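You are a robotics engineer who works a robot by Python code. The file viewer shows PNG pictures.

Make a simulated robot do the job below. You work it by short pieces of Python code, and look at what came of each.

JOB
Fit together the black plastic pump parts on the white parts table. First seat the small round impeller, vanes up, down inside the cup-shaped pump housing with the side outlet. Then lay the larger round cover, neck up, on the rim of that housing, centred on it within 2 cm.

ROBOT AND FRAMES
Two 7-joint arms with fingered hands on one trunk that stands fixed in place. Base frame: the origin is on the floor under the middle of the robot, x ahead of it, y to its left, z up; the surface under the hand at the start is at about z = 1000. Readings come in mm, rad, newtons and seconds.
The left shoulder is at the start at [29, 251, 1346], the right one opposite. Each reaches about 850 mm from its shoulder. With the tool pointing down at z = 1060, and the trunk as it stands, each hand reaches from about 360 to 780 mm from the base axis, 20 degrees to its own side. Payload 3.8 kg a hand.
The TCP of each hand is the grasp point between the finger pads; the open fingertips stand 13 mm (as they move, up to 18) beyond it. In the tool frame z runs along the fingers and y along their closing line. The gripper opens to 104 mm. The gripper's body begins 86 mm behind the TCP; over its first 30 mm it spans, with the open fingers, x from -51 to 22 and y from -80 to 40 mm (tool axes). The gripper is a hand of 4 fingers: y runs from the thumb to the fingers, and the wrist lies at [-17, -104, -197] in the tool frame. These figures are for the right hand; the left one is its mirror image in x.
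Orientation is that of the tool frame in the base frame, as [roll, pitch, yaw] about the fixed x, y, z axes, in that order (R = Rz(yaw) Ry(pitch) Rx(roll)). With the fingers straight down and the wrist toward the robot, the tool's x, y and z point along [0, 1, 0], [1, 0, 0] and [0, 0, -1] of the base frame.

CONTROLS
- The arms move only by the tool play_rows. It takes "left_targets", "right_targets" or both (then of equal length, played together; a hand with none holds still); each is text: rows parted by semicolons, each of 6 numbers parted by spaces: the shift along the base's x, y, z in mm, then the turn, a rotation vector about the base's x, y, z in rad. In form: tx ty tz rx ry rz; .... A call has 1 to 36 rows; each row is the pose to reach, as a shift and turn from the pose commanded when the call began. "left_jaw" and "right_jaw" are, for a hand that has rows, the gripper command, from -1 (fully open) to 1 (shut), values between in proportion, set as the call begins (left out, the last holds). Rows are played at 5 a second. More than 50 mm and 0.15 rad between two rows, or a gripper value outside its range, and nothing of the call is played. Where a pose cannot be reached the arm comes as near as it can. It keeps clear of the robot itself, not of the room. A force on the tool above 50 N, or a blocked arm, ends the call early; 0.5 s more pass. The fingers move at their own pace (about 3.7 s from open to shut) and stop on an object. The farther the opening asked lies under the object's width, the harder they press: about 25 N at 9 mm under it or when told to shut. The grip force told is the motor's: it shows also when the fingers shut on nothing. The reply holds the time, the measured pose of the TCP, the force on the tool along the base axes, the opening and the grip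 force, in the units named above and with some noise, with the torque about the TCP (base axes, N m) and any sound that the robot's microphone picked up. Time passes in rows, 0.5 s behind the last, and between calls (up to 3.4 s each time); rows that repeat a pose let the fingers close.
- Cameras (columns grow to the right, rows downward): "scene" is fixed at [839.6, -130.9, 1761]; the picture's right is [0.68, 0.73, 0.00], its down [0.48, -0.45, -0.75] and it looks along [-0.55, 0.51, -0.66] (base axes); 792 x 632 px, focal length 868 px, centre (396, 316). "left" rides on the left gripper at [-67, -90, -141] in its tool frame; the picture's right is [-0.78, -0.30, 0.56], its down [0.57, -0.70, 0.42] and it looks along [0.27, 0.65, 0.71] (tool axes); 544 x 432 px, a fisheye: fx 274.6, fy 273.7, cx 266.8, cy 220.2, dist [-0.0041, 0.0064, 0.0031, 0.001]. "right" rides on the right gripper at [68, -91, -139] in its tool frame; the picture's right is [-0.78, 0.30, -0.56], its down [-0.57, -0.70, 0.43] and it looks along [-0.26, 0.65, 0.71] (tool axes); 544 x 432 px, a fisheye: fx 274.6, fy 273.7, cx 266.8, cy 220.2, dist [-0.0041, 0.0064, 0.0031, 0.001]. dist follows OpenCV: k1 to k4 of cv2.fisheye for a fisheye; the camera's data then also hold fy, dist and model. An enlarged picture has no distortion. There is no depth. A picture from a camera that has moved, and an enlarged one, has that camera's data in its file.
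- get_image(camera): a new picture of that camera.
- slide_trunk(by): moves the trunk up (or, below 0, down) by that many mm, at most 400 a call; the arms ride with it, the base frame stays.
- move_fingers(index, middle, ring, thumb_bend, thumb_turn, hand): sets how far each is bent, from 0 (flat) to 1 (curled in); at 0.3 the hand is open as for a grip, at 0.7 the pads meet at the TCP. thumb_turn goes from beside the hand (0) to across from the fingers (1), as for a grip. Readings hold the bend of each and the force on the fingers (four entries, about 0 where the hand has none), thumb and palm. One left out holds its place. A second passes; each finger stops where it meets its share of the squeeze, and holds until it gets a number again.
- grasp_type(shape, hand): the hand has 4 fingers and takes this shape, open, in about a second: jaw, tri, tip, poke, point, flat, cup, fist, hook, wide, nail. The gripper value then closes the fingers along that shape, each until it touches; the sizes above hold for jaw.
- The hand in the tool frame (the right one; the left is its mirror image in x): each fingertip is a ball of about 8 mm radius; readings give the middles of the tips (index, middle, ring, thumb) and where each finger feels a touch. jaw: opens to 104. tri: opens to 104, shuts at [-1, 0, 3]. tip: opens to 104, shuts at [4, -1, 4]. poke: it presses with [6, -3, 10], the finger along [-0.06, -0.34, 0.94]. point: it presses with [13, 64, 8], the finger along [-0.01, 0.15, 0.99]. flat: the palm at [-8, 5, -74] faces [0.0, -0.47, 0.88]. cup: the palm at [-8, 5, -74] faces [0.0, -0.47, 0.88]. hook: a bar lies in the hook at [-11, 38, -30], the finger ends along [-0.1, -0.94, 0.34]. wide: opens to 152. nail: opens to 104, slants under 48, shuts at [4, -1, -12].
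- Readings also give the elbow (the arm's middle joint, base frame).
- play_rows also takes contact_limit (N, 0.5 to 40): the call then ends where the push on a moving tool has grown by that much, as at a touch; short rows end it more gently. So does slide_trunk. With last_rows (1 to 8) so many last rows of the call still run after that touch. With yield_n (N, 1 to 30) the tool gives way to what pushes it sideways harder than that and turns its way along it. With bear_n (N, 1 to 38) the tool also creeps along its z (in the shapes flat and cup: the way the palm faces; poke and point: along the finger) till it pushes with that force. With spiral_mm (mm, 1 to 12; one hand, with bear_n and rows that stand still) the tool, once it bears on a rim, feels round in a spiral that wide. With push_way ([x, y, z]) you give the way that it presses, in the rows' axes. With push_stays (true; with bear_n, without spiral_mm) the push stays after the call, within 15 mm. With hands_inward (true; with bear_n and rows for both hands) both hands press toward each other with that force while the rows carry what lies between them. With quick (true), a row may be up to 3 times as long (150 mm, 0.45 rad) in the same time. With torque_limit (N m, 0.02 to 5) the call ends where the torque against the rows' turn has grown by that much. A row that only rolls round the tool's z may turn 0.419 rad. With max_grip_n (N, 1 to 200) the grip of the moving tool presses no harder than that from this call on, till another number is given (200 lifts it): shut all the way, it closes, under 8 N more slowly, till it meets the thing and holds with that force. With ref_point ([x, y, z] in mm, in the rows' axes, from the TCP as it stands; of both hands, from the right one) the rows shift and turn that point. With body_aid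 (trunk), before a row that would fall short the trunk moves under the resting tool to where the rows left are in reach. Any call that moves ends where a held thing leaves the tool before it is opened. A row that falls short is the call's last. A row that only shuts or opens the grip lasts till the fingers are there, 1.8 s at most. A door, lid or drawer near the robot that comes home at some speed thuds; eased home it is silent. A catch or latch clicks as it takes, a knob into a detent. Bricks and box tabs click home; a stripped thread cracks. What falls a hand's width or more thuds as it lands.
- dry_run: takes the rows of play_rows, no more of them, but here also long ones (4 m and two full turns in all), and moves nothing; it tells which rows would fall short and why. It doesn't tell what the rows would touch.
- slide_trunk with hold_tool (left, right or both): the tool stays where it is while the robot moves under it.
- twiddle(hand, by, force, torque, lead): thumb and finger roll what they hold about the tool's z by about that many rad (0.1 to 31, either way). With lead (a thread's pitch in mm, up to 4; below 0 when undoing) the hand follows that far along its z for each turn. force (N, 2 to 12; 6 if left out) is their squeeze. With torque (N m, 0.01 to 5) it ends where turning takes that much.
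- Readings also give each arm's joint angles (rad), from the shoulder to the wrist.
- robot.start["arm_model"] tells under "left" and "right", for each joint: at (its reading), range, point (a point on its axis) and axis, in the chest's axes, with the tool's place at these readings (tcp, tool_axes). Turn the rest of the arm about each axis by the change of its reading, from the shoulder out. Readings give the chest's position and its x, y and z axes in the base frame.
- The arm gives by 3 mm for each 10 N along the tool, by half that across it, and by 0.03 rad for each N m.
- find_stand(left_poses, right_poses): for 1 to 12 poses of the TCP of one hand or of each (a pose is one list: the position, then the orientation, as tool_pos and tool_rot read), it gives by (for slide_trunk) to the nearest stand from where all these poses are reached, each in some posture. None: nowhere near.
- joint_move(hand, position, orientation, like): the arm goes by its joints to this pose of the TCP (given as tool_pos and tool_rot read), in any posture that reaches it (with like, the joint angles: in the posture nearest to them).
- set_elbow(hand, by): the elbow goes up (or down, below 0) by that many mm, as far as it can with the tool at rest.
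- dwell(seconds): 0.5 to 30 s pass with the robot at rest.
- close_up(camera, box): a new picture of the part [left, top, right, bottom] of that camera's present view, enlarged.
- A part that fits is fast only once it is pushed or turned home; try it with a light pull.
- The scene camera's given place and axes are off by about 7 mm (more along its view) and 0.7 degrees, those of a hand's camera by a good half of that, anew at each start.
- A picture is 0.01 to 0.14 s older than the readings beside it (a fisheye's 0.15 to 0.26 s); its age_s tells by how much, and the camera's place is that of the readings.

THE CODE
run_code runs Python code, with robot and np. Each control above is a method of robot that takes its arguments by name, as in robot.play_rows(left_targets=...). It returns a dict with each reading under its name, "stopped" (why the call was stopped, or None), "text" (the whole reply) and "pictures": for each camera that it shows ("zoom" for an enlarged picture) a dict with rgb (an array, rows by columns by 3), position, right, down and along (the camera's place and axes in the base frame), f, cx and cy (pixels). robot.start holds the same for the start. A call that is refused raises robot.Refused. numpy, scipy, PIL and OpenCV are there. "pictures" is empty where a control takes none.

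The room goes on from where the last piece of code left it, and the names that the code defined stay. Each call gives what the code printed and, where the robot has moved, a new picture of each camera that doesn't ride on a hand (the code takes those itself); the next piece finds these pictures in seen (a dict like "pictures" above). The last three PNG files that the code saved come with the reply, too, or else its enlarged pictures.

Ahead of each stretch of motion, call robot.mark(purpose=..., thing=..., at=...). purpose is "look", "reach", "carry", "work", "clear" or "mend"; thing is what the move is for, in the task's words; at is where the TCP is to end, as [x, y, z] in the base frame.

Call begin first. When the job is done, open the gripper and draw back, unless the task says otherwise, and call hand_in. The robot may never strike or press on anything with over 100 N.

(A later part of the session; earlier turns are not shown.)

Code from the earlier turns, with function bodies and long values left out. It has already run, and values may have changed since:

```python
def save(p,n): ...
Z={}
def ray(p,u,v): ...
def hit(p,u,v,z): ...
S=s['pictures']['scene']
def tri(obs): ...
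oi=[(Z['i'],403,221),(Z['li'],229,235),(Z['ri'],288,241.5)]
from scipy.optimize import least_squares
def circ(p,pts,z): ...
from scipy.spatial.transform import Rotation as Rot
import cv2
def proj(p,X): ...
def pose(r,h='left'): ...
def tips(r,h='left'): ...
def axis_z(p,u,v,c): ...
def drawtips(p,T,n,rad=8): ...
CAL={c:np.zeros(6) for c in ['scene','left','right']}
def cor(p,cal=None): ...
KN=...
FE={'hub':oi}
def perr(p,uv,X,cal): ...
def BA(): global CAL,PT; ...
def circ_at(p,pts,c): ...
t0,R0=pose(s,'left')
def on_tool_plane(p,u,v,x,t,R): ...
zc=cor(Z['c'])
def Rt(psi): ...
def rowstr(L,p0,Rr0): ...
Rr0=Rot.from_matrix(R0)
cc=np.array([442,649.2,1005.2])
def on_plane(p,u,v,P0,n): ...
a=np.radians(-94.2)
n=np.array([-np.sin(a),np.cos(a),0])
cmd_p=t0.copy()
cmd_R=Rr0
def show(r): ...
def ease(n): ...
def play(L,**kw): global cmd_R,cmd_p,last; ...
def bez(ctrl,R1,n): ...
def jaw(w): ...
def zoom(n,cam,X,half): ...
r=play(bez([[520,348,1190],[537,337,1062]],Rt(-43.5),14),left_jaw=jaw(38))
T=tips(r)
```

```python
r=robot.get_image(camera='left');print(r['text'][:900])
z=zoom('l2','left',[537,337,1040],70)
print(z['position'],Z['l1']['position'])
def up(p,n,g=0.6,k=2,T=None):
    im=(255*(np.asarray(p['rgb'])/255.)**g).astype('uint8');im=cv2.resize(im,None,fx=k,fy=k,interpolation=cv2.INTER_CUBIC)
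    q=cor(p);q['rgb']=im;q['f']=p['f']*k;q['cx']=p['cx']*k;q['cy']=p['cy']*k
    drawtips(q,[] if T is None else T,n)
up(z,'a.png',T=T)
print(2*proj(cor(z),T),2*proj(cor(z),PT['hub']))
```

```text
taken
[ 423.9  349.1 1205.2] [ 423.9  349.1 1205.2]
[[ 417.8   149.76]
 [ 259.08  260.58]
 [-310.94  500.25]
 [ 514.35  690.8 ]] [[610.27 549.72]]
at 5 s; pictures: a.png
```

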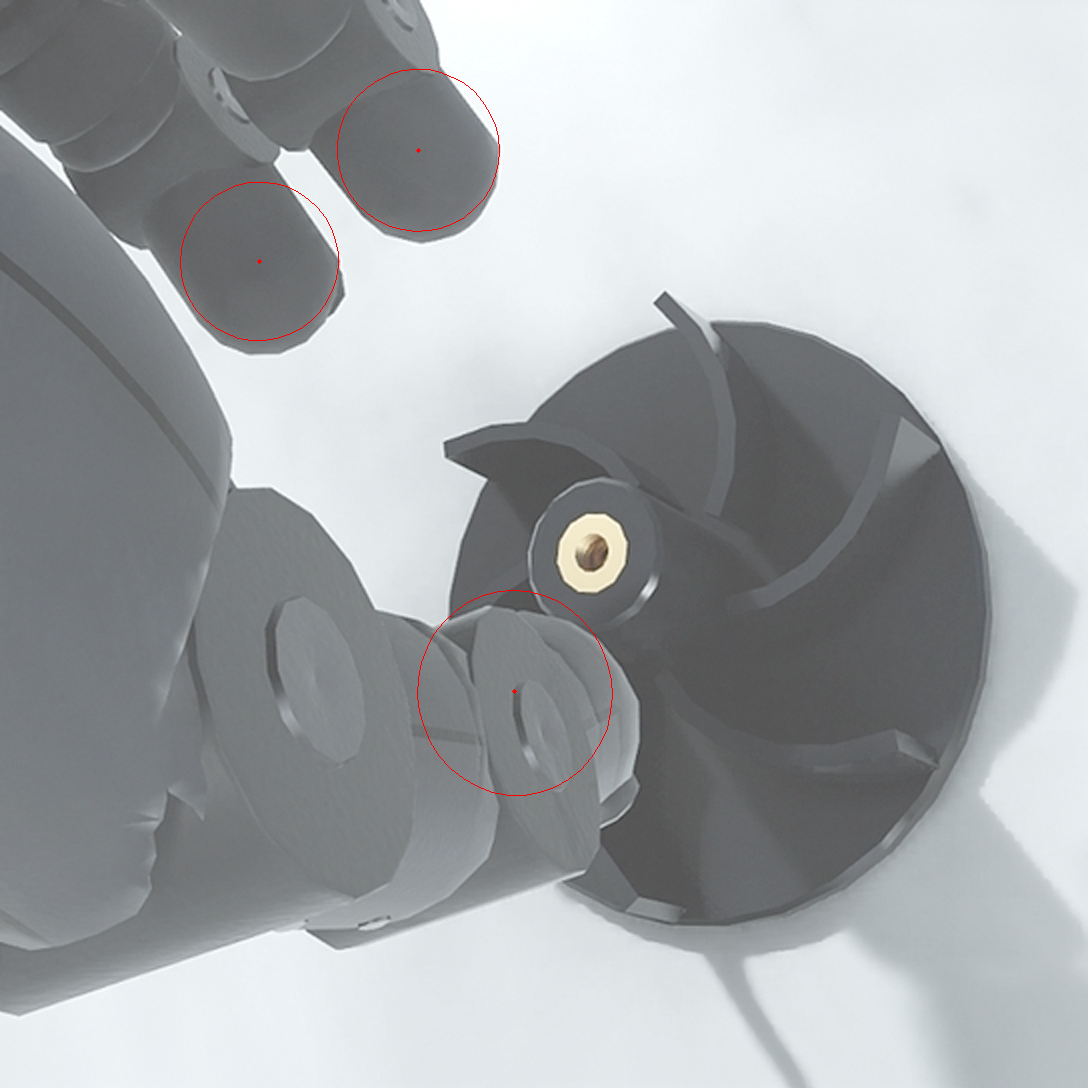

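```python
FE['hub']=oi+[(Z['l2'],296,276)]
KN+=[(Z['l2'],(419/2,161/2),T[0],0.7),(Z['l2'],(261/2,274/2),T[1],0.7),(Z['l2'],(537/2,718/2),T[3],0.9),(Z['s1'],(480,364),T[1],1.2)]
FE['v1']=[(Z['i'],533,427),(Z['l2'],223,224.5),(Z['li'],191,164)]
FE['v2']=[(Z['i'],312,434),(Z['l2'],329.5,148.5),(Z['li'],337,153)]
FE['v3']=[(Z['i'],177,274),(Z['l2'],448.5,208.5),(Z['li'],403,265)]
FE['v4']=[(Z['i'],263,120),(Z['l2'],447.5,370.5),(Z['li'],302,369)]
FE['v5']=[(Z['i'],474,118),(Z['l2'],315.5,452.5),(Z['li'],150,372)]
BA()
```

```text
scene [-10.05   4.51  -4.07] [ 0.34 -0.65  0.02]
left [-0.91 -0.79  4.95] [-0.    0.1   0.05]
right [ 4.6  -3.35  9.23] [0.13 0.48 0.3 ]
hub [ 538.    337.18 1026.34] [0.71 0.6  1.15]
ins0 [ 189.13  390.86 1040.17] [1.18 1.18 1.84]
ins1 [ 252.07  420.02 1040.18] [1.04 1.13 1.84]
ins2 [ 280.75  356.92 1040.19] [0.94 1.03 1.83]
ins3 [ 217.89  327.82 1040.18] [1.09 1.1  1.83]
v1 [ 569.25  330.75 1014.63] [0.79 0.62 1.18]
v2 [ 548.44  306.65 1014.34] [0.75 0.6  1.17]
v3 [ 516.51  313.37 1013.85] [0.7  0.6  1.23]
v4 [ 506.89  343.6  1014.48] [0.69 0.63 1.32]
v5 [ 528.04  367.62 1014.09] [0.72 0.66 1.32]
cost 31.833991703171126 58
at 5 s; pictures: none, as the robot has not moved
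```

```python
cmd_p=np.array(last['left_tool_pos'])
robot.mark(purpose='reach',thing='small round impeller',at=[536,337.4,1026.2])
r=play(bez([[536,337.4,1045],[536,337.4,1026.2]],Rt(-43.5),8),left_jaw=jaw(28),contact_limit=4)
T=tips(r);print(T)
z=zoom('l3','left',[538,337,1020],65);up(z,'a.png',T=T);print(2*proj(cor(z),PT['hub']))
```

```text
stopped None
t 7.3
left_tool_pos [533.7, 336.7, 1025.8]
left_tool_rot [3.139, 0.001, 0.812]
left_contact_force [-0.6, 0.1, -0.4]
left_ft_torque [-0.02, -0.01, 0.02]
left_grip_width 27.9
left_finger_force 0.0
left_shape tri
left_bend [0.59, 0.59, 0.95, 0.59, 1.0]
left_finger forces [0.0, 0.1, 0.0, 0.1, 0.0, 0.0]
left_fingertips [[-9.0, 22.3, 3.7], [10.1, 22.2, 3.6], [29.9, -7.3, -53.7], [0.9, -22.9, 2.6]]
left_joint angles [-1.152, 2.26, 0.536, 1.553, 2.588, -0.328, -0.929]
left_elbow [240.4, 490.4, 1408.8]
left joints allow a turn about the tool's z of [0.0, -0.349]
chest position [13.3, 1.5, 1346.4]
[[ 543.69  314.82 1022.17]
 [ 556.76  328.75 1022.25]
 [ 548.91  363.55 1079.45]
 [ 517.7   353.1  1023.14]]
[[501.96 497.91]]
at 7 s; pictures: scene, a.png
```

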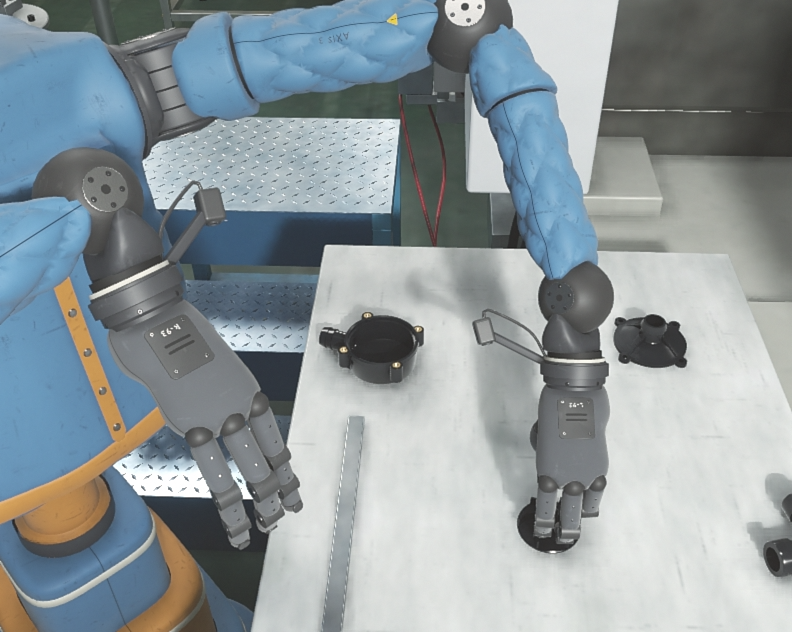

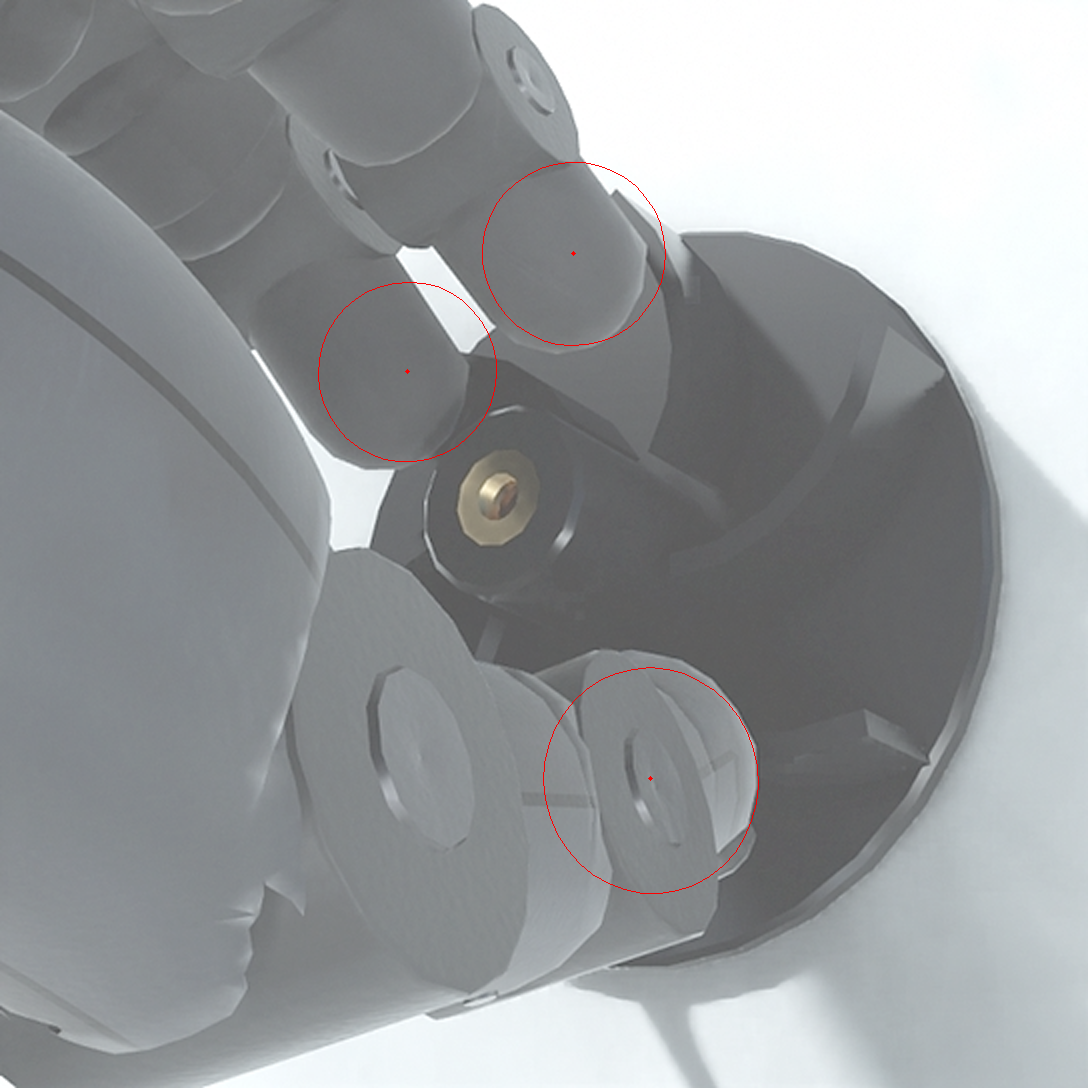

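```python
FE['hub'].append((Z['l3'],249,249))
KN+=[(Z['l3'],(556/2,262/2),T[0],0.7),(Z['l3'],(378/2,381/2),T[1],0.7),(Z['l3'],(646/2,764/2),T[3],0.9)]
cmd_p=np.array(last['left_tool_pos'])
robot.mark(purpose='reach',thing='small round impeller',at=[535.7,337.1,1025.8])
g=np.array([535.7,337.1,1025.8])
r=play([(g,cmd_R)]*4,left_jaw=1,max_grip_n=8)
T=tips(r);print(T)
z=zoom('l4','left',[538,337,1020],65);up(z,'a.png',T=T);print(2*proj(cor(z),PT['hub']))
```

```text
stopped None
t 8.5
left_tool_pos [535.9, 337.3, 1024.8]
left_tool_rot [3.141, 0.001, 0.812]
left_contact_force [0.3, 0.5, 0.7]
left_mean force [0.1, 0.17, 0.82]
left_ft_torque [0.04, 0.01, -0.01]
left_grip_width 11.9
left_finger_force 3.8
left_shape tri
left_bend [0.68, 0.69, 0.96, 0.63, 1.0]
left_finger forces [3.1, 0.8, 0.0, 0.0, 3.4, 0.0]
left_fingertips [[-8.2, 10.0, 4.0], [11.1, 11.1, 2.9], [29.7, -7.1, -55.0], [-0.7, -16.6, 3.7]]
left_touch [[-5.6, 6.5, 6.7], [11.2, 6.8, 7.1], None, [-2.8, -20.1, 11.8]]
left_joint angles [-1.162, 2.264, 0.548, 1.538, 2.588, -0.337, -0.932]
left_elbow [240.2, 488.9, 1402.5]
left joints allow a turn about the tool's z of [0.0, -0.349]
chest position [13.3, 1.5, 1346.4]
[[ 537.51  324.46 1020.81]
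 [ 551.59  337.71 1021.9 ]
 [ 551.2   363.8  1079.77]
 [ 523.37  348.21 1021.09]]
[[499.71 498.44]]
at 8 s; pictures: scene, a.png
```

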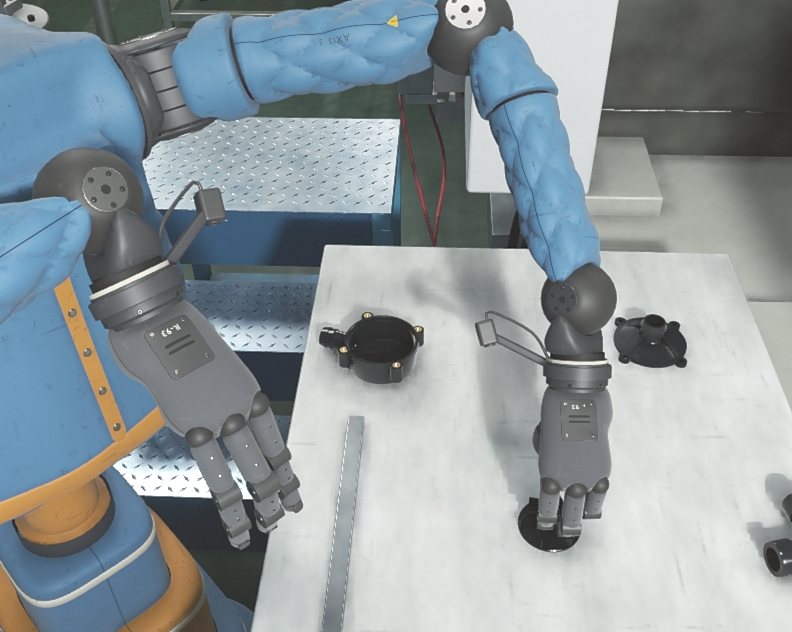

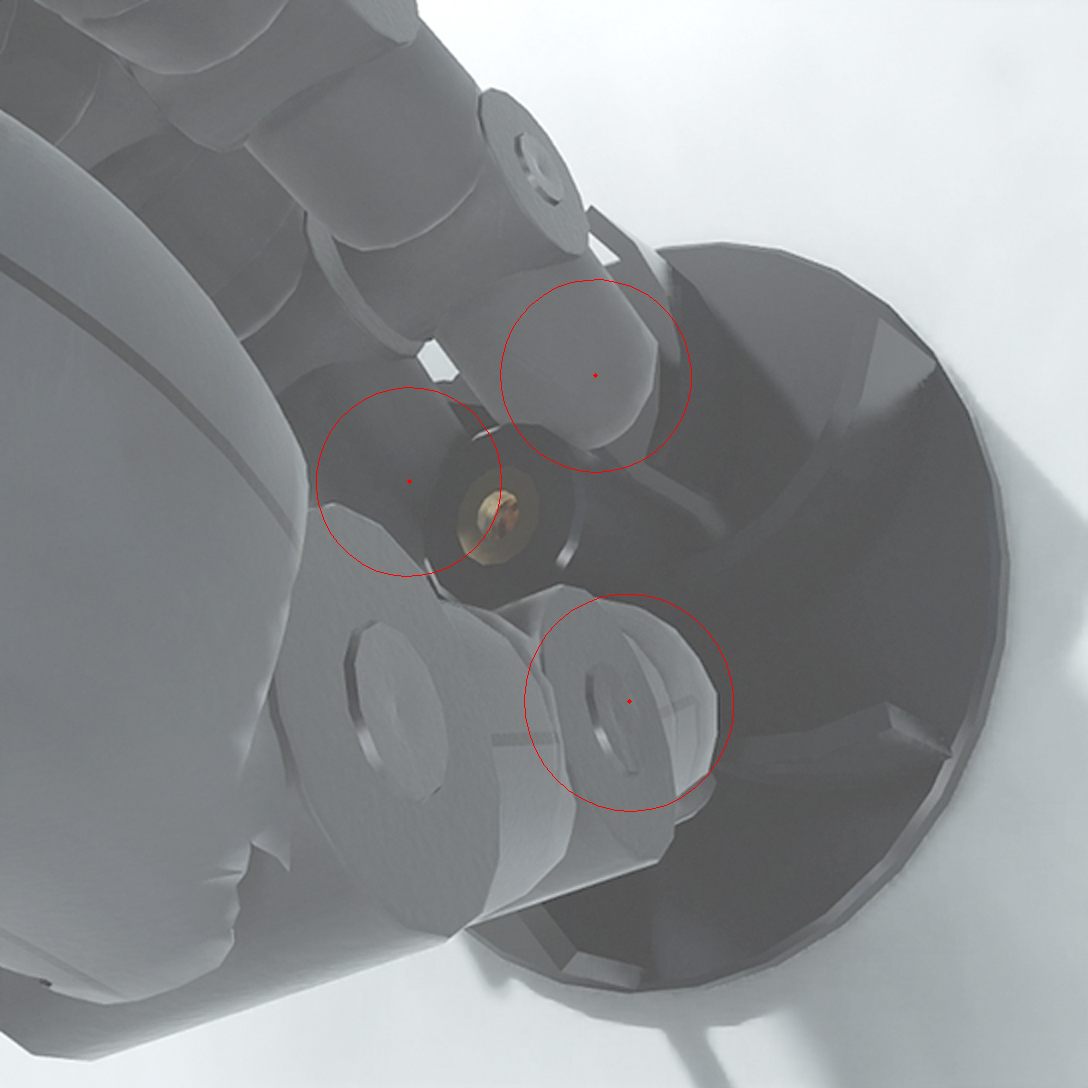

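```python
r=robot.dwell(seconds=0.5);show(r);last=r
T=tips(r)
z=zoom('l5','left',[538,337,1020],65);up(z,'a.png',T=T,g=0.8)
zs=robot.close_up(camera='scene',box=[495,480,605,570])['pictures']['zoom'];zs['cam']='scene';Z['s5']=zs;save(zs,'b.png')
MOD={k:PT[k]-PT['hub'] for k in ['hub','v1','v2','v3','v4','v5']}
def fitpose(obs,X0):
    def f(x):
        R=Rot.from_rotvec(x[3:]);return np.concatenate([perr(p,uv,x[:3]+R.apply(MOD[k]),CAL) for p,k,uv in obs])
    r=least_squares(f,np.r_[X0,0,0,0]);return r.x[:3],np.degrees(r.x[3:]),np.abs(r.fun).max()
h=lambda u,v:(u/2,v/2)
print(fitpose([(Z['l3'],k,h(*uv)) for k,uv in dict(hub=(498,498),v2=(613,192),v3=(883,327),v4=(861,716)).items()],PT['hub']))
print(fitpose([(Z['l4'],k,h(*uv)) for k,uv in dict(hub=(498,515),v2=(589,210),v3=(874,318),v4=(885,710),v5=(568,958)).items()],PT['hub']))
```

```text
stopped None
t 9.0
left_tool_pos [535.8, 337.0, 1025.0]
left_tool_rot [3.141, 0.001, 0.812]
left_contact_force [0.1, 0.5, 0.3]
left_mean force [-0.18, -0.23, 0.59]
left_ft_torque [0.04, 0.04, -0.03]
left_grip_width 12.1
left_finger_force 3.6
left_shape tri
left_bend [0.69, 0.69, 0.99, 0.63, 1.0]
left_finger forces [2.7, 0.3, 0.0, 0.1, 2.4, 0.2]
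left_fingertips [[-8.2, 10.0, 4.0], [11.4, 10.1, 4.0], [29.8, -6.9, -59.0], [-0.7, -16.6, 3.7]]
left_touch [[-6.2, 6.4, 6.4], [7.4, 4.8, 2.8], None, [-3.5, -18.4, 11.5]]
left_joint angles [-1.162, 2.264, 0.546, 1.539, 2.588, -0.337, -0.93]
left_elbow [240.2, 488.9, 1402.5]
chest position [13.3, 1.5, 1346.4]
(array([ 538.73,  337.08, 1025.76]), array([-0.73,  1.56, -0.14]), np.float64(0.20537146473472775))
(array([ 537.91,  338.22, 1025.91]), array([-0.06,  1.31,  4.4 ]), np.float64(0.19114302646293466))
at 9 s; pictures: scene, a.png, b.png
```

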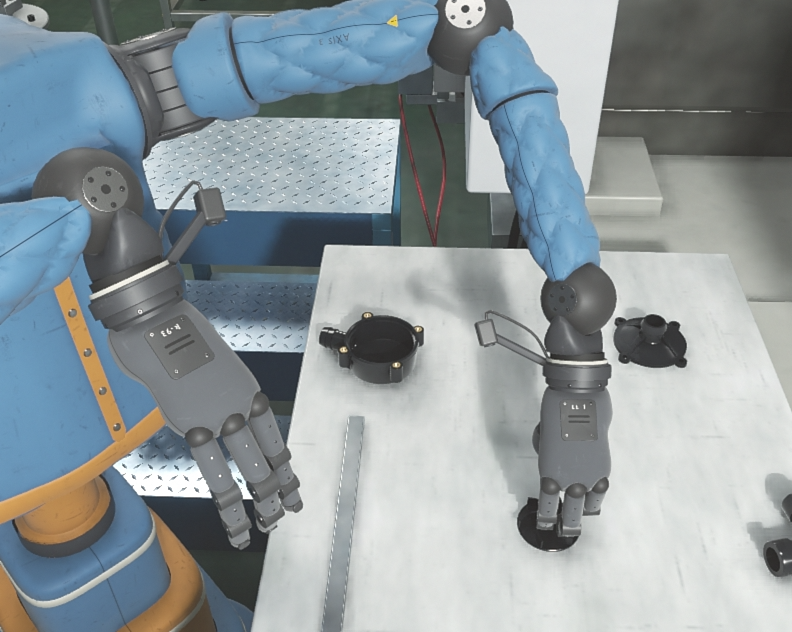

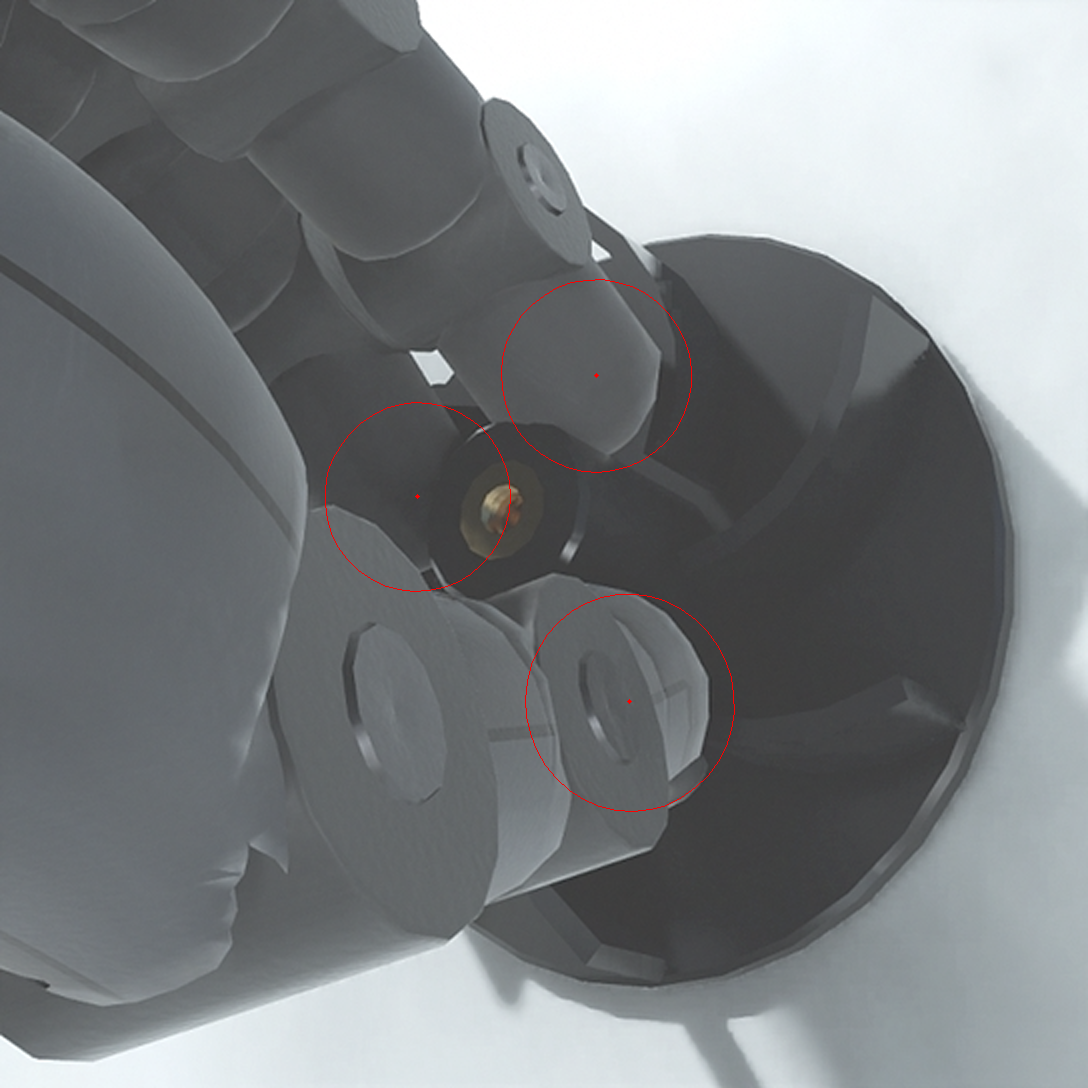

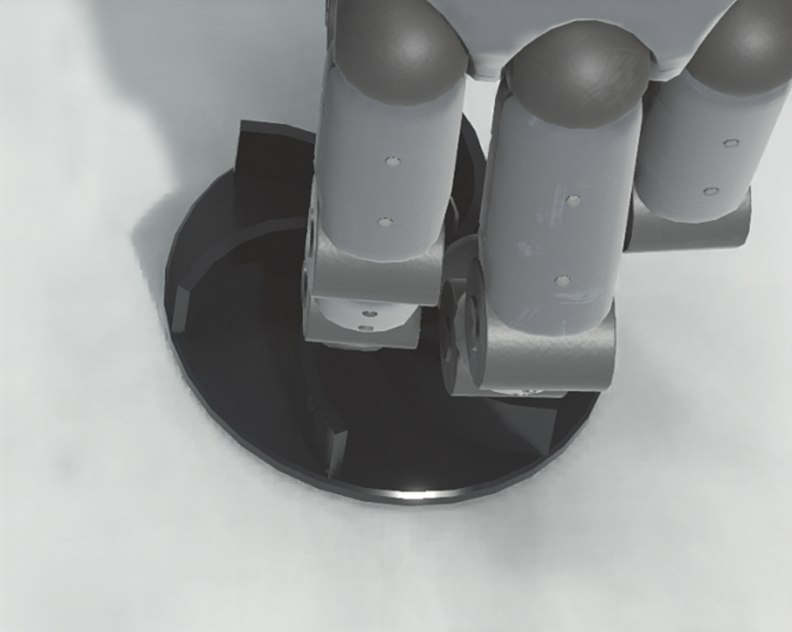

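```python
cmd_p=np.array(last['left_tool_pos'])
robot.mark(purpose='carry',thing='small round impeller',at=[535.8,337,1045])
r=play(bez([cmd_p+[0,0,20]],cmd_R,5))
T=tips(r);print(T)
z=zoom('l6','left',cmd_p+[2,0,-5],65);up(z,'a.png',T=T,g=0.7)
zs=zoom('s6','scene',cmd_p+[2,0,-20],55);save(zs,'b.png')
```

```text
stopped None
t 10.5
left_tool_pos [537.1, 339.0, 1045.7]
left_tool_rot [3.139, 0.001, 0.812]
left_contact_force [0.5, -0.5, -0.1]
left_ft_torque [0.0, 0.03, 0.0]
left_grip_width 9.5
left_finger_force 5.8
left_shape tri
left_bend [0.68, 0.69, 1.0, 0.64, 1.0]
left_finger forces [3.4, 0.8, 0.1, 0.1, 3.3, 0.0]
left_fingertips [[-8.2, 10.0, 4.0], [11.4, 10.1, 4.0], [30.2, -6.2, -61.6], [0.2, -16.2, 3.0]]
left_touch [[-4.7, 6.0, 5.7], [6.7, 5.4, 3.2], None, [-2.1, -15.1, 9.9]]
left_joint angles [-1.089, 2.265, 0.508, 1.56, 2.599, -0.36, -0.916]
left_elbow [233.0, 486.6, 1418.5]
left joints allow a turn about the tool's z of [0.175, -0.349]
chest position [13.2, 1.8, 1345.1]
[[ 538.72  326.16 1041.73]
 [ 552.28  340.31 1041.71]
 [ 553.31  365.34 1107.25]
 [ 525.49  350.28 1042.66]]
at 10 s; pictures: scene, a.png, b.png
```

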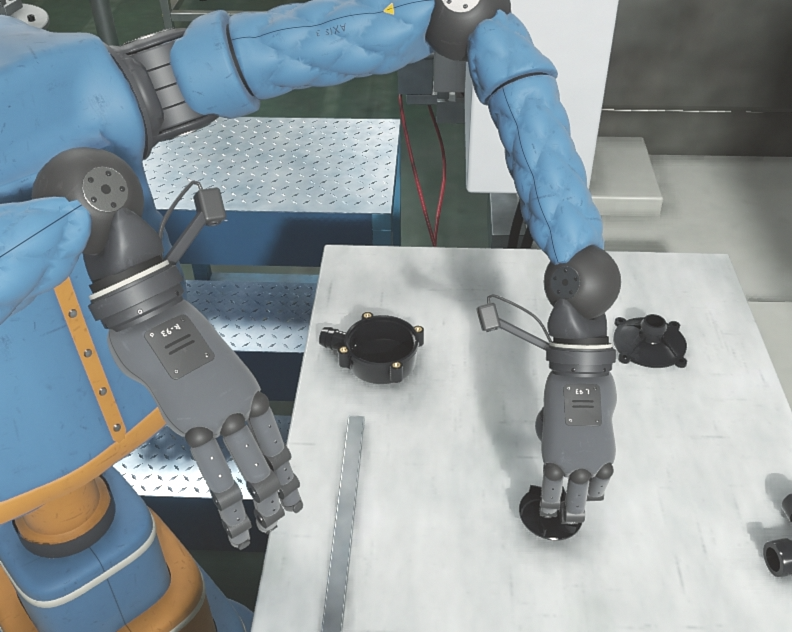

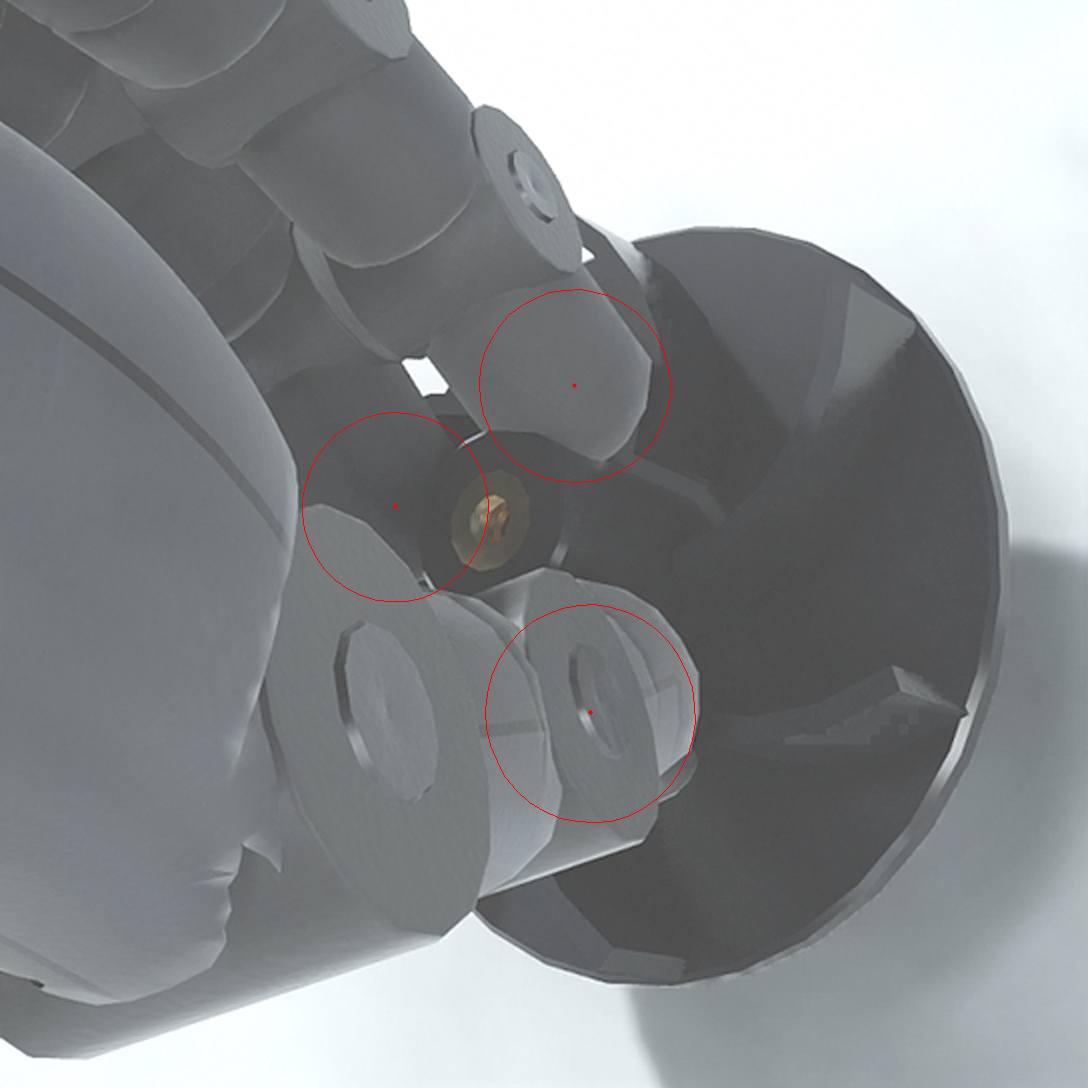

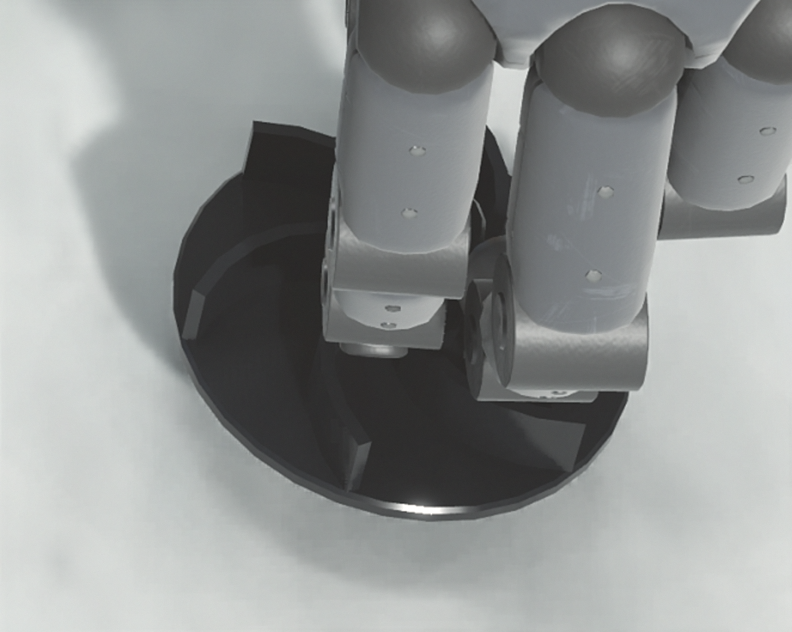

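```python
obs=[(Z['l6'],k,h(*uv)) for k,uv in dict(hub=(490,521),v3=(846,286),v4=(890,670),v5=(605,953)).items()]+[(Z['s6'],k,uv) for k,uv in dict(v1=(583,422),v2=(364,444),v3=(199,292),v4=(254,124)).items()]
X,rv,e=fitpose(obs,PT['hub']+[0,0,20]);print(X,rv,e)
Ri=Rot.from_rotvec(np.radians(rv));print('axis',Ri.apply([0,0,1]))
t,R=pose(last);disc=X+Ri.apply([0,0,-25]);print('disc in tool',R.T@(disc-t),'axis in tool',R.T@Ri.apply([0,0,1]))
ch=np.mean([PT[f'ins{i}'] for i in range(4)],0);print(ch)
```

```text
[ 538.42  339.21 1046.41] [-3.87  3.69  8.92] 0.34807904327562295
axis [0.06 0.07 1.  ]
disc in tool [-1.23  0.93 24.19] axis in tool [ 0.09 -0.   -1.  ]
[ 234.96  373.9  1040.18]
at 10 s; pictures: none, as the robot has not moved
```

```python
d_t=R.T@(disc-t);a_t=R.T@Ri.apply([0,0,1])
def level(Rb,a_t):
    a=Rb.apply(a_t);c=np.cross(a,[0,0,1.]);return Rot.from_rotvec(c/np.linalg.norm(c)*np.arcsin(np.linalg.norm(c)))*Rb
Rp=level(Rt(-60),a_t)
goal=np.array([ch[0],ch[1],1056])-Rp.apply(d_t);print(goal)
cmd_p=np.array(last['left_tool_pos'])
L=bez([[530,340,1095],[300,367,1105],goal],Rp,14)
d=robot.dry_run(left_targets=rowstr(L+[(goal-[0,0,25],Rp),(goal-[0,0,52],Rp),(goal+[0,0,10],Rp)],cmd_p,cmd_R));print(d['text'])
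if 'every row is in reach' in d['text']:
    robot.mark(purpose='carry',thing='small round impeller',at=[float(v) for v in goal])
    r=play(L);T=tips(r)
    z=zoom('l7','left',[ch[0],ch[1],1045],95);up(z,'a.png',g=0.7)
    zs=zoom('s7','scene',[ch[0],ch[1],1045],62);up(zs,'b.png',g=0.7,k=1)
```

```text
[ 233.69  374.12 1080.2 ]
every row is in reach
left fingertips at the last pose, as now bent (base frame): [[232.0, 361.0, 1085.0], [248.0, 370.0, 1087.0], [252.0, 390.0, 1154.0], [226.0, 387.0, 1087.0]]
stopped stopped in row 7 (left hand): the held thing left the tool; the commanded pose is now the measured one
t 12.2
left_tool_pos [405.7, 354.4, 1091.3]
left_tool_rot [3.133, -0.042, 0.681]
left_contact_force [0.5, 0.2, -0.4]
left_ft_torque [-0.01, -0.02, 0.02]
left_grip_width 0.0
left_finger_force 0.0
left_shape tri
left_bend [0.7, 0.71, 0.96, 0.69, 1.0]
left_finger forces [0.0, 0.0, 0.1, 0.0, 0.1, 0.1]
left_fingertips [[-7.2, 4.6, 3.8], [10.7, 4.3, 3.6], [30.4, -7.6, -54.4], [-0.4, -10.3, 3.0]]
left_joint angles [-0.44, 2.035, -0.017, 2.058, 2.288, -0.347, -0.826]
left_elbow [122.0, 543.4, 1463.3]
left joints allow a turn about the tool's z of [2.967, -0.698]
chest position [12.1, 3.7, 1345.8]
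stopped in row 7 (left hand) the held thing left the tool; the commanded pose is now the measured one
at 12 s; pictures: scene, a.png, b.png
```

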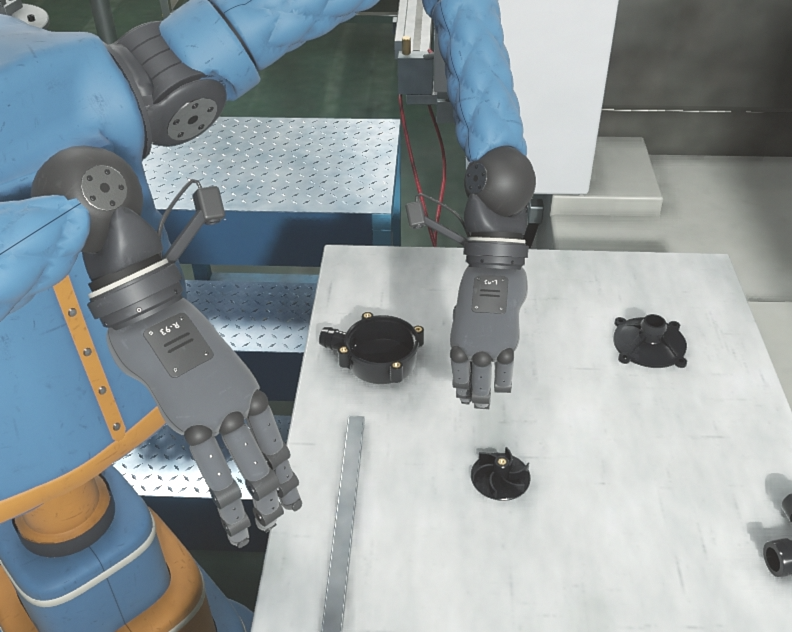

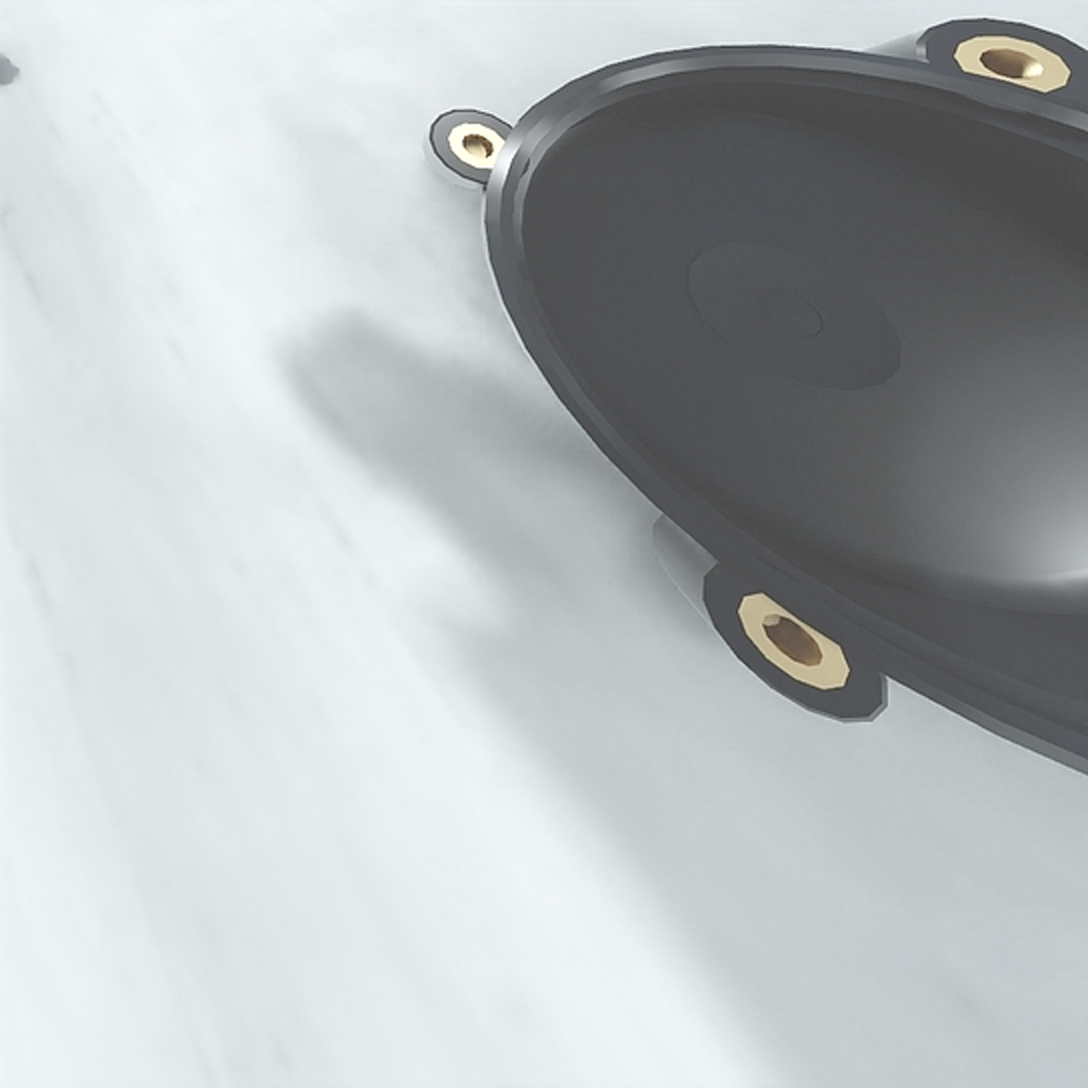

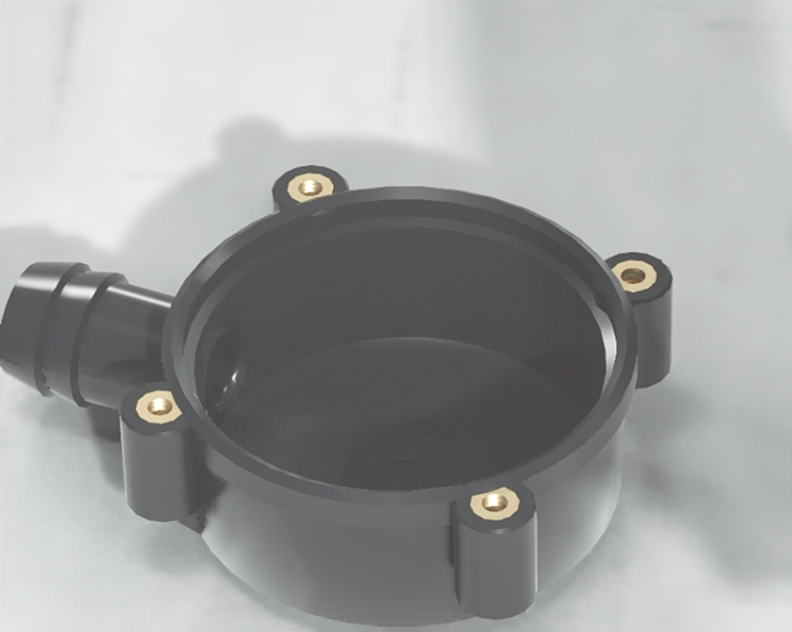

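```python
print(last['text'][-300:])
X=hit(cor(S),502,461,1026);print(X)
zs=zoom('s8','scene',X-[0,0,15],55);up(zs,'a.png',g=0.7,k=1)
z=zoom('l8','left',X-[0,0,15],60);up(z,'b.png',g=0.7,T=tips(last))
z=zoom('l9','left',[ch[0],ch[1],1045],95);up(z,'c.png',g=0.7)
print(Z['l7']['position'],Z['l9']['position'])
```

```text
's z of: [2.967, -0.698]
trunk travel left (down, up): [-497.0, 259.0]
chest position: [12.1, 3.7, 1345.8]
chest axes: [[0.9997, -0.0004, -0.0258], [0.0003, 1.0, -0.0017], [0.0258, 0.0017, 0.9997]]
stopped in row 7 (left hand): the held thing left the tool; the commanded pose is now the measured one
[ 458.86  349.66 1026.  ]
[ 292.6  380.5 1226.5] [ 292.6  380.5 1226.5]
at 12 s; pictures: a.png, b.png, c.png
```

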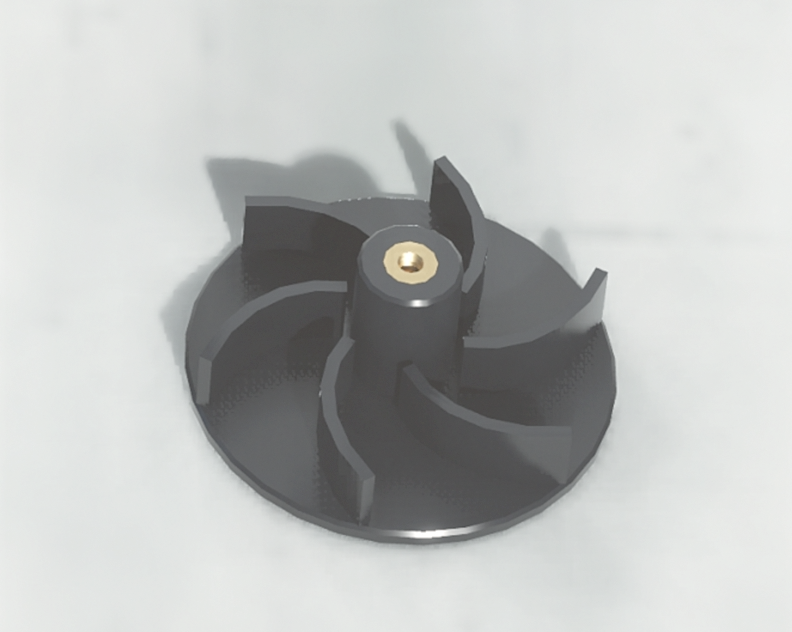

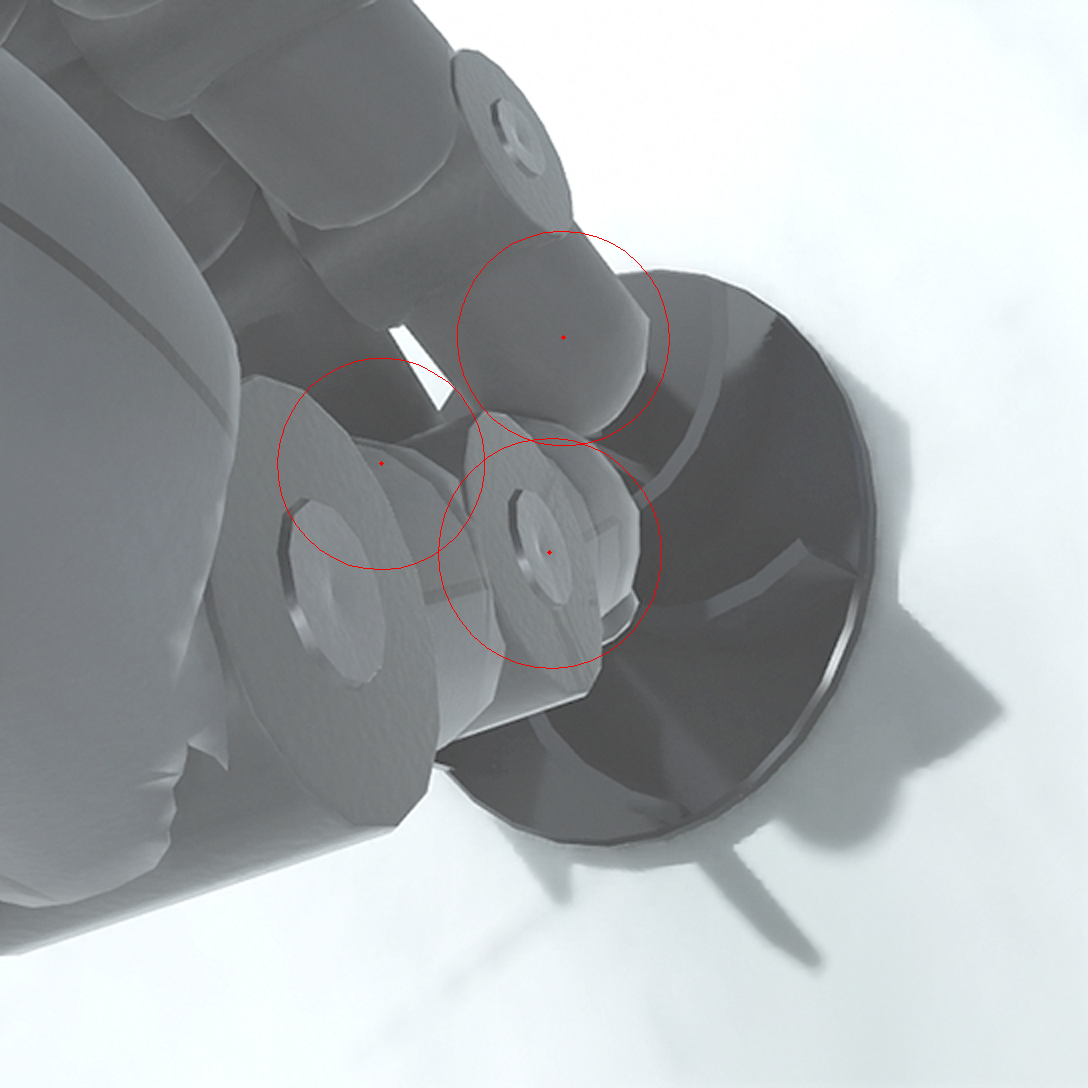

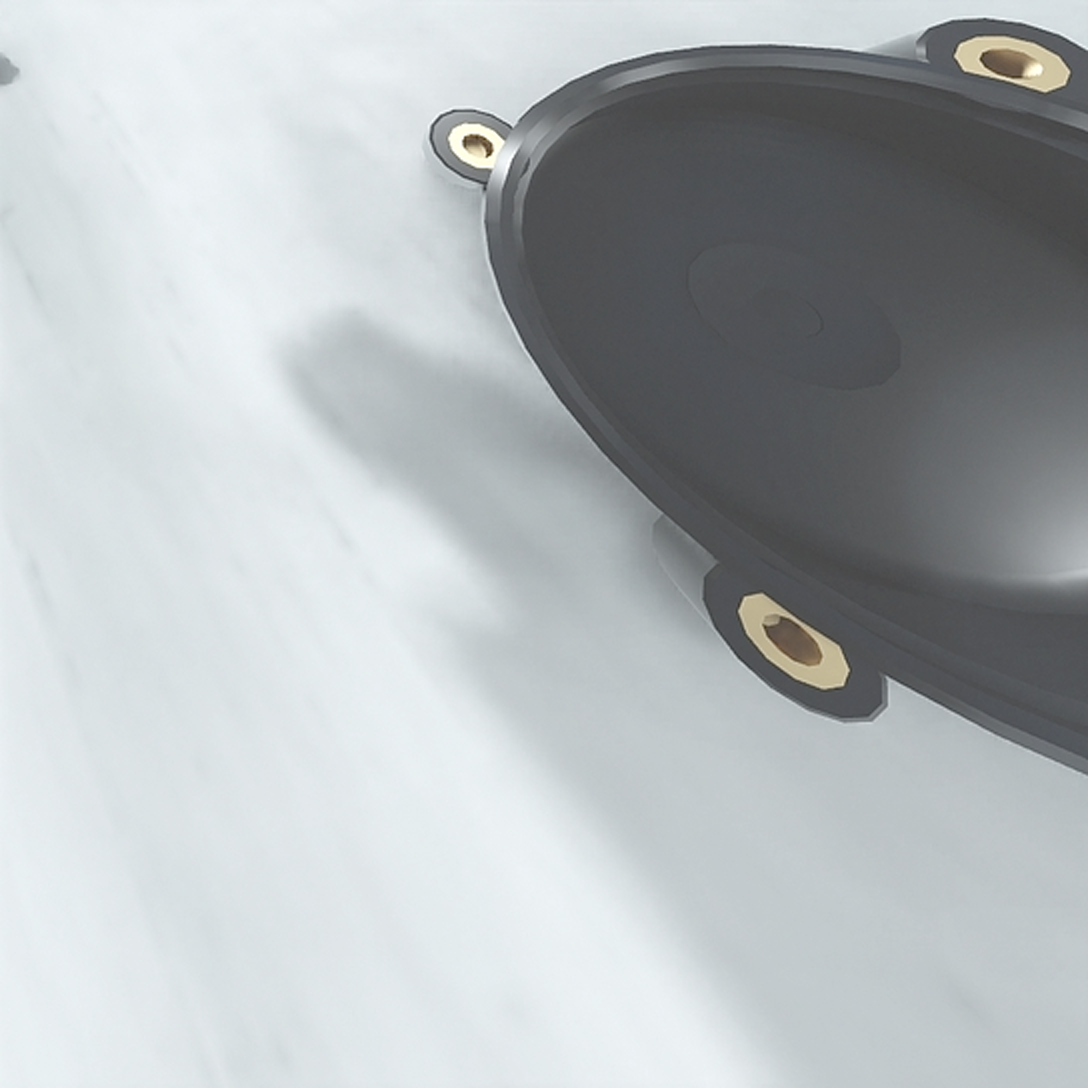

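```python
FE['ins2'].append((Z['l9'],476/2,146/2));FE['ins1'].append((Z['l9'],792/2,640/2));FE['ins3'].append((Z['l9'],1010/2,64/2))
FE['hubB']=[(Z['s8'],410,262),(Z['s8'],410,262)];del FE['hubB']
FE['w3']=[(Z['s8'],246,200),(Z['l8'],803/2,545/2)]
FE['w3b']=[(Z['s8'],202,403),(Z['l8'],776/2,315/2)]
BA()
MOD={k:PT[k]-PT['hub'] for k in ['hub','v1','v2','v3','v4','v5']}
q=cor(Z['s8']);hz=PT['hub'][2];hub=hit(q,410,262,hz);print('hub',hub)
P=np.array([hit(q,*uv,hz-12)-hub for uv in [(571,430),(367,478),(204,358),(246,200),(440,158),(601,270)]]);print(np.linalg.norm(P[:,:2],axis=1),np.degrees(np.arctan2(P[:,1],P[:,0])))
ch=np.mean([PT[f'ins{i}'] for i in range(4)],0);print(ch)
```

```text
scene [-9.05  5.18 -4.16] [ 0.4  -0.72  0.13]
left [-0.57 -0.68  6.38] [-0.05  0.19  0.28]
right [ 4.49 -3.12  9.16] [0.12 0.47 0.28]
hub [ 537.51  337.04 1026.23] [0.65 0.46 0.92]
ins0 [ 187.27  392.03 1038.86] [1.01 0.95 1.45]
ins1 [ 250.    421.29 1038.84] [0.87 0.84 1.44]
ins2 [ 278.69  358.2  1038.82] [0.75 0.72 1.42]
ins3 [ 215.6   329.25 1038.8 ] [0.91 0.81 1.43]
v1 [ 568.6   330.67 1014.17] [0.73 0.58 1.08]
v2 [ 547.75  306.69 1013.83] [0.7  0.56 1.07]
v3 [ 515.88  313.41 1013.47] [0.66 0.56 1.1 ]
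v4 [ 506.36  343.5  1014.32] [0.65 0.58 1.16]
v5 [ 527.53  367.4  1013.97] [0.68 0.62 1.17]
w3 [ 425.48  348.8  1011.59] [0.71 0.62 1.08]
w3b [442.24 322.18 999.97] [0.73 0.63 1.11]
cost 83.71761675401504 74
hub [ 458.84  348.79 1026.23]
[31.96 32.19 32.16 31.81 31.87 31.87] [   3.17  -57.47 -117.23 -177.39  122.49   62.56]
[ 232.89  375.19 1038.83]
at 12 s; pictures: none, as the robot has not moved
```

```python
Rg=Rt(-55)
hub=np.array([458.9,349.0,1026.2])
g=hub-Rg.apply([-4,-1,0]);g[2]=1048
robot.mark(purpose='mend',thing='small round impeller',at=[float(v) for v in g])
r=robot.grasp_type(shape='tip',hand='left');print(r['left_fingertips'],r['left_tool_pos'])
cmd_p=np.array(r['left_tool_pos'])
r=play(bez([g+[-10,0,30],g],Rg,9),left_jaw=jaw(26))
T=tips(r);print(T)
z=zoom('l10','left',hub+[0,0,5],70);up(z,'a.png',T=T,g=0.7);print(2*proj(cor(z),hub))
zs=zoom('s10','scene',hub+[0,0,10],65);up(zs,'b.png',T=T,g=0.7,k=1)
```

```text
[[-12.2, 56.0, 2.7], [11.1, -4.0, -45.3], [29.8, -7.0, -54.1], [0.1, -57.3, 2.6]] [406.1, 354.5, 1091.0]
stopped None
t 15.4
left_tool_pos [462.9, 351.0, 1047.4]
left_tool_rot [-3.138, -0.003, 0.613]
left_contact_force [-0.5, 0.2, 0.0]
left_ft_torque [-0.01, -0.04, -0.01]
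left_grip_width 25.9
left_finger_force 0.1
left_shape tip
left_bend [0.6, 0.93, 0.95, 0.6, 1.0]
left_finger forces [0.1, 0.0, 0.0, 0.0, 0.0, 0.0]
left_fingertips [[-9.0, 20.3, 4.2], [11.1, -4.0, -45.3], [29.8, -7.0, -54.1], [-0.2, -21.4, 2.6]]
left_joint angles [-0.963, 2.063, 0.454, 1.761, 2.431, -0.459, -1.023]
left_elbow [177.2, 530.5, 1412.5]
left joints allow a turn about the tool's z of [0.873, -0.698]
chest position [13.2, 1.8, 1346.7]
[[ 467.22  329.24 1043.1 ]
 [ 469.66  360.45 1092.75]
 [ 483.23  373.62 1101.61]
 [ 450.43  368.4  1044.88]]
[[559.31 525.24]]
at 15 s; pictures: scene, a.png, b.png
```

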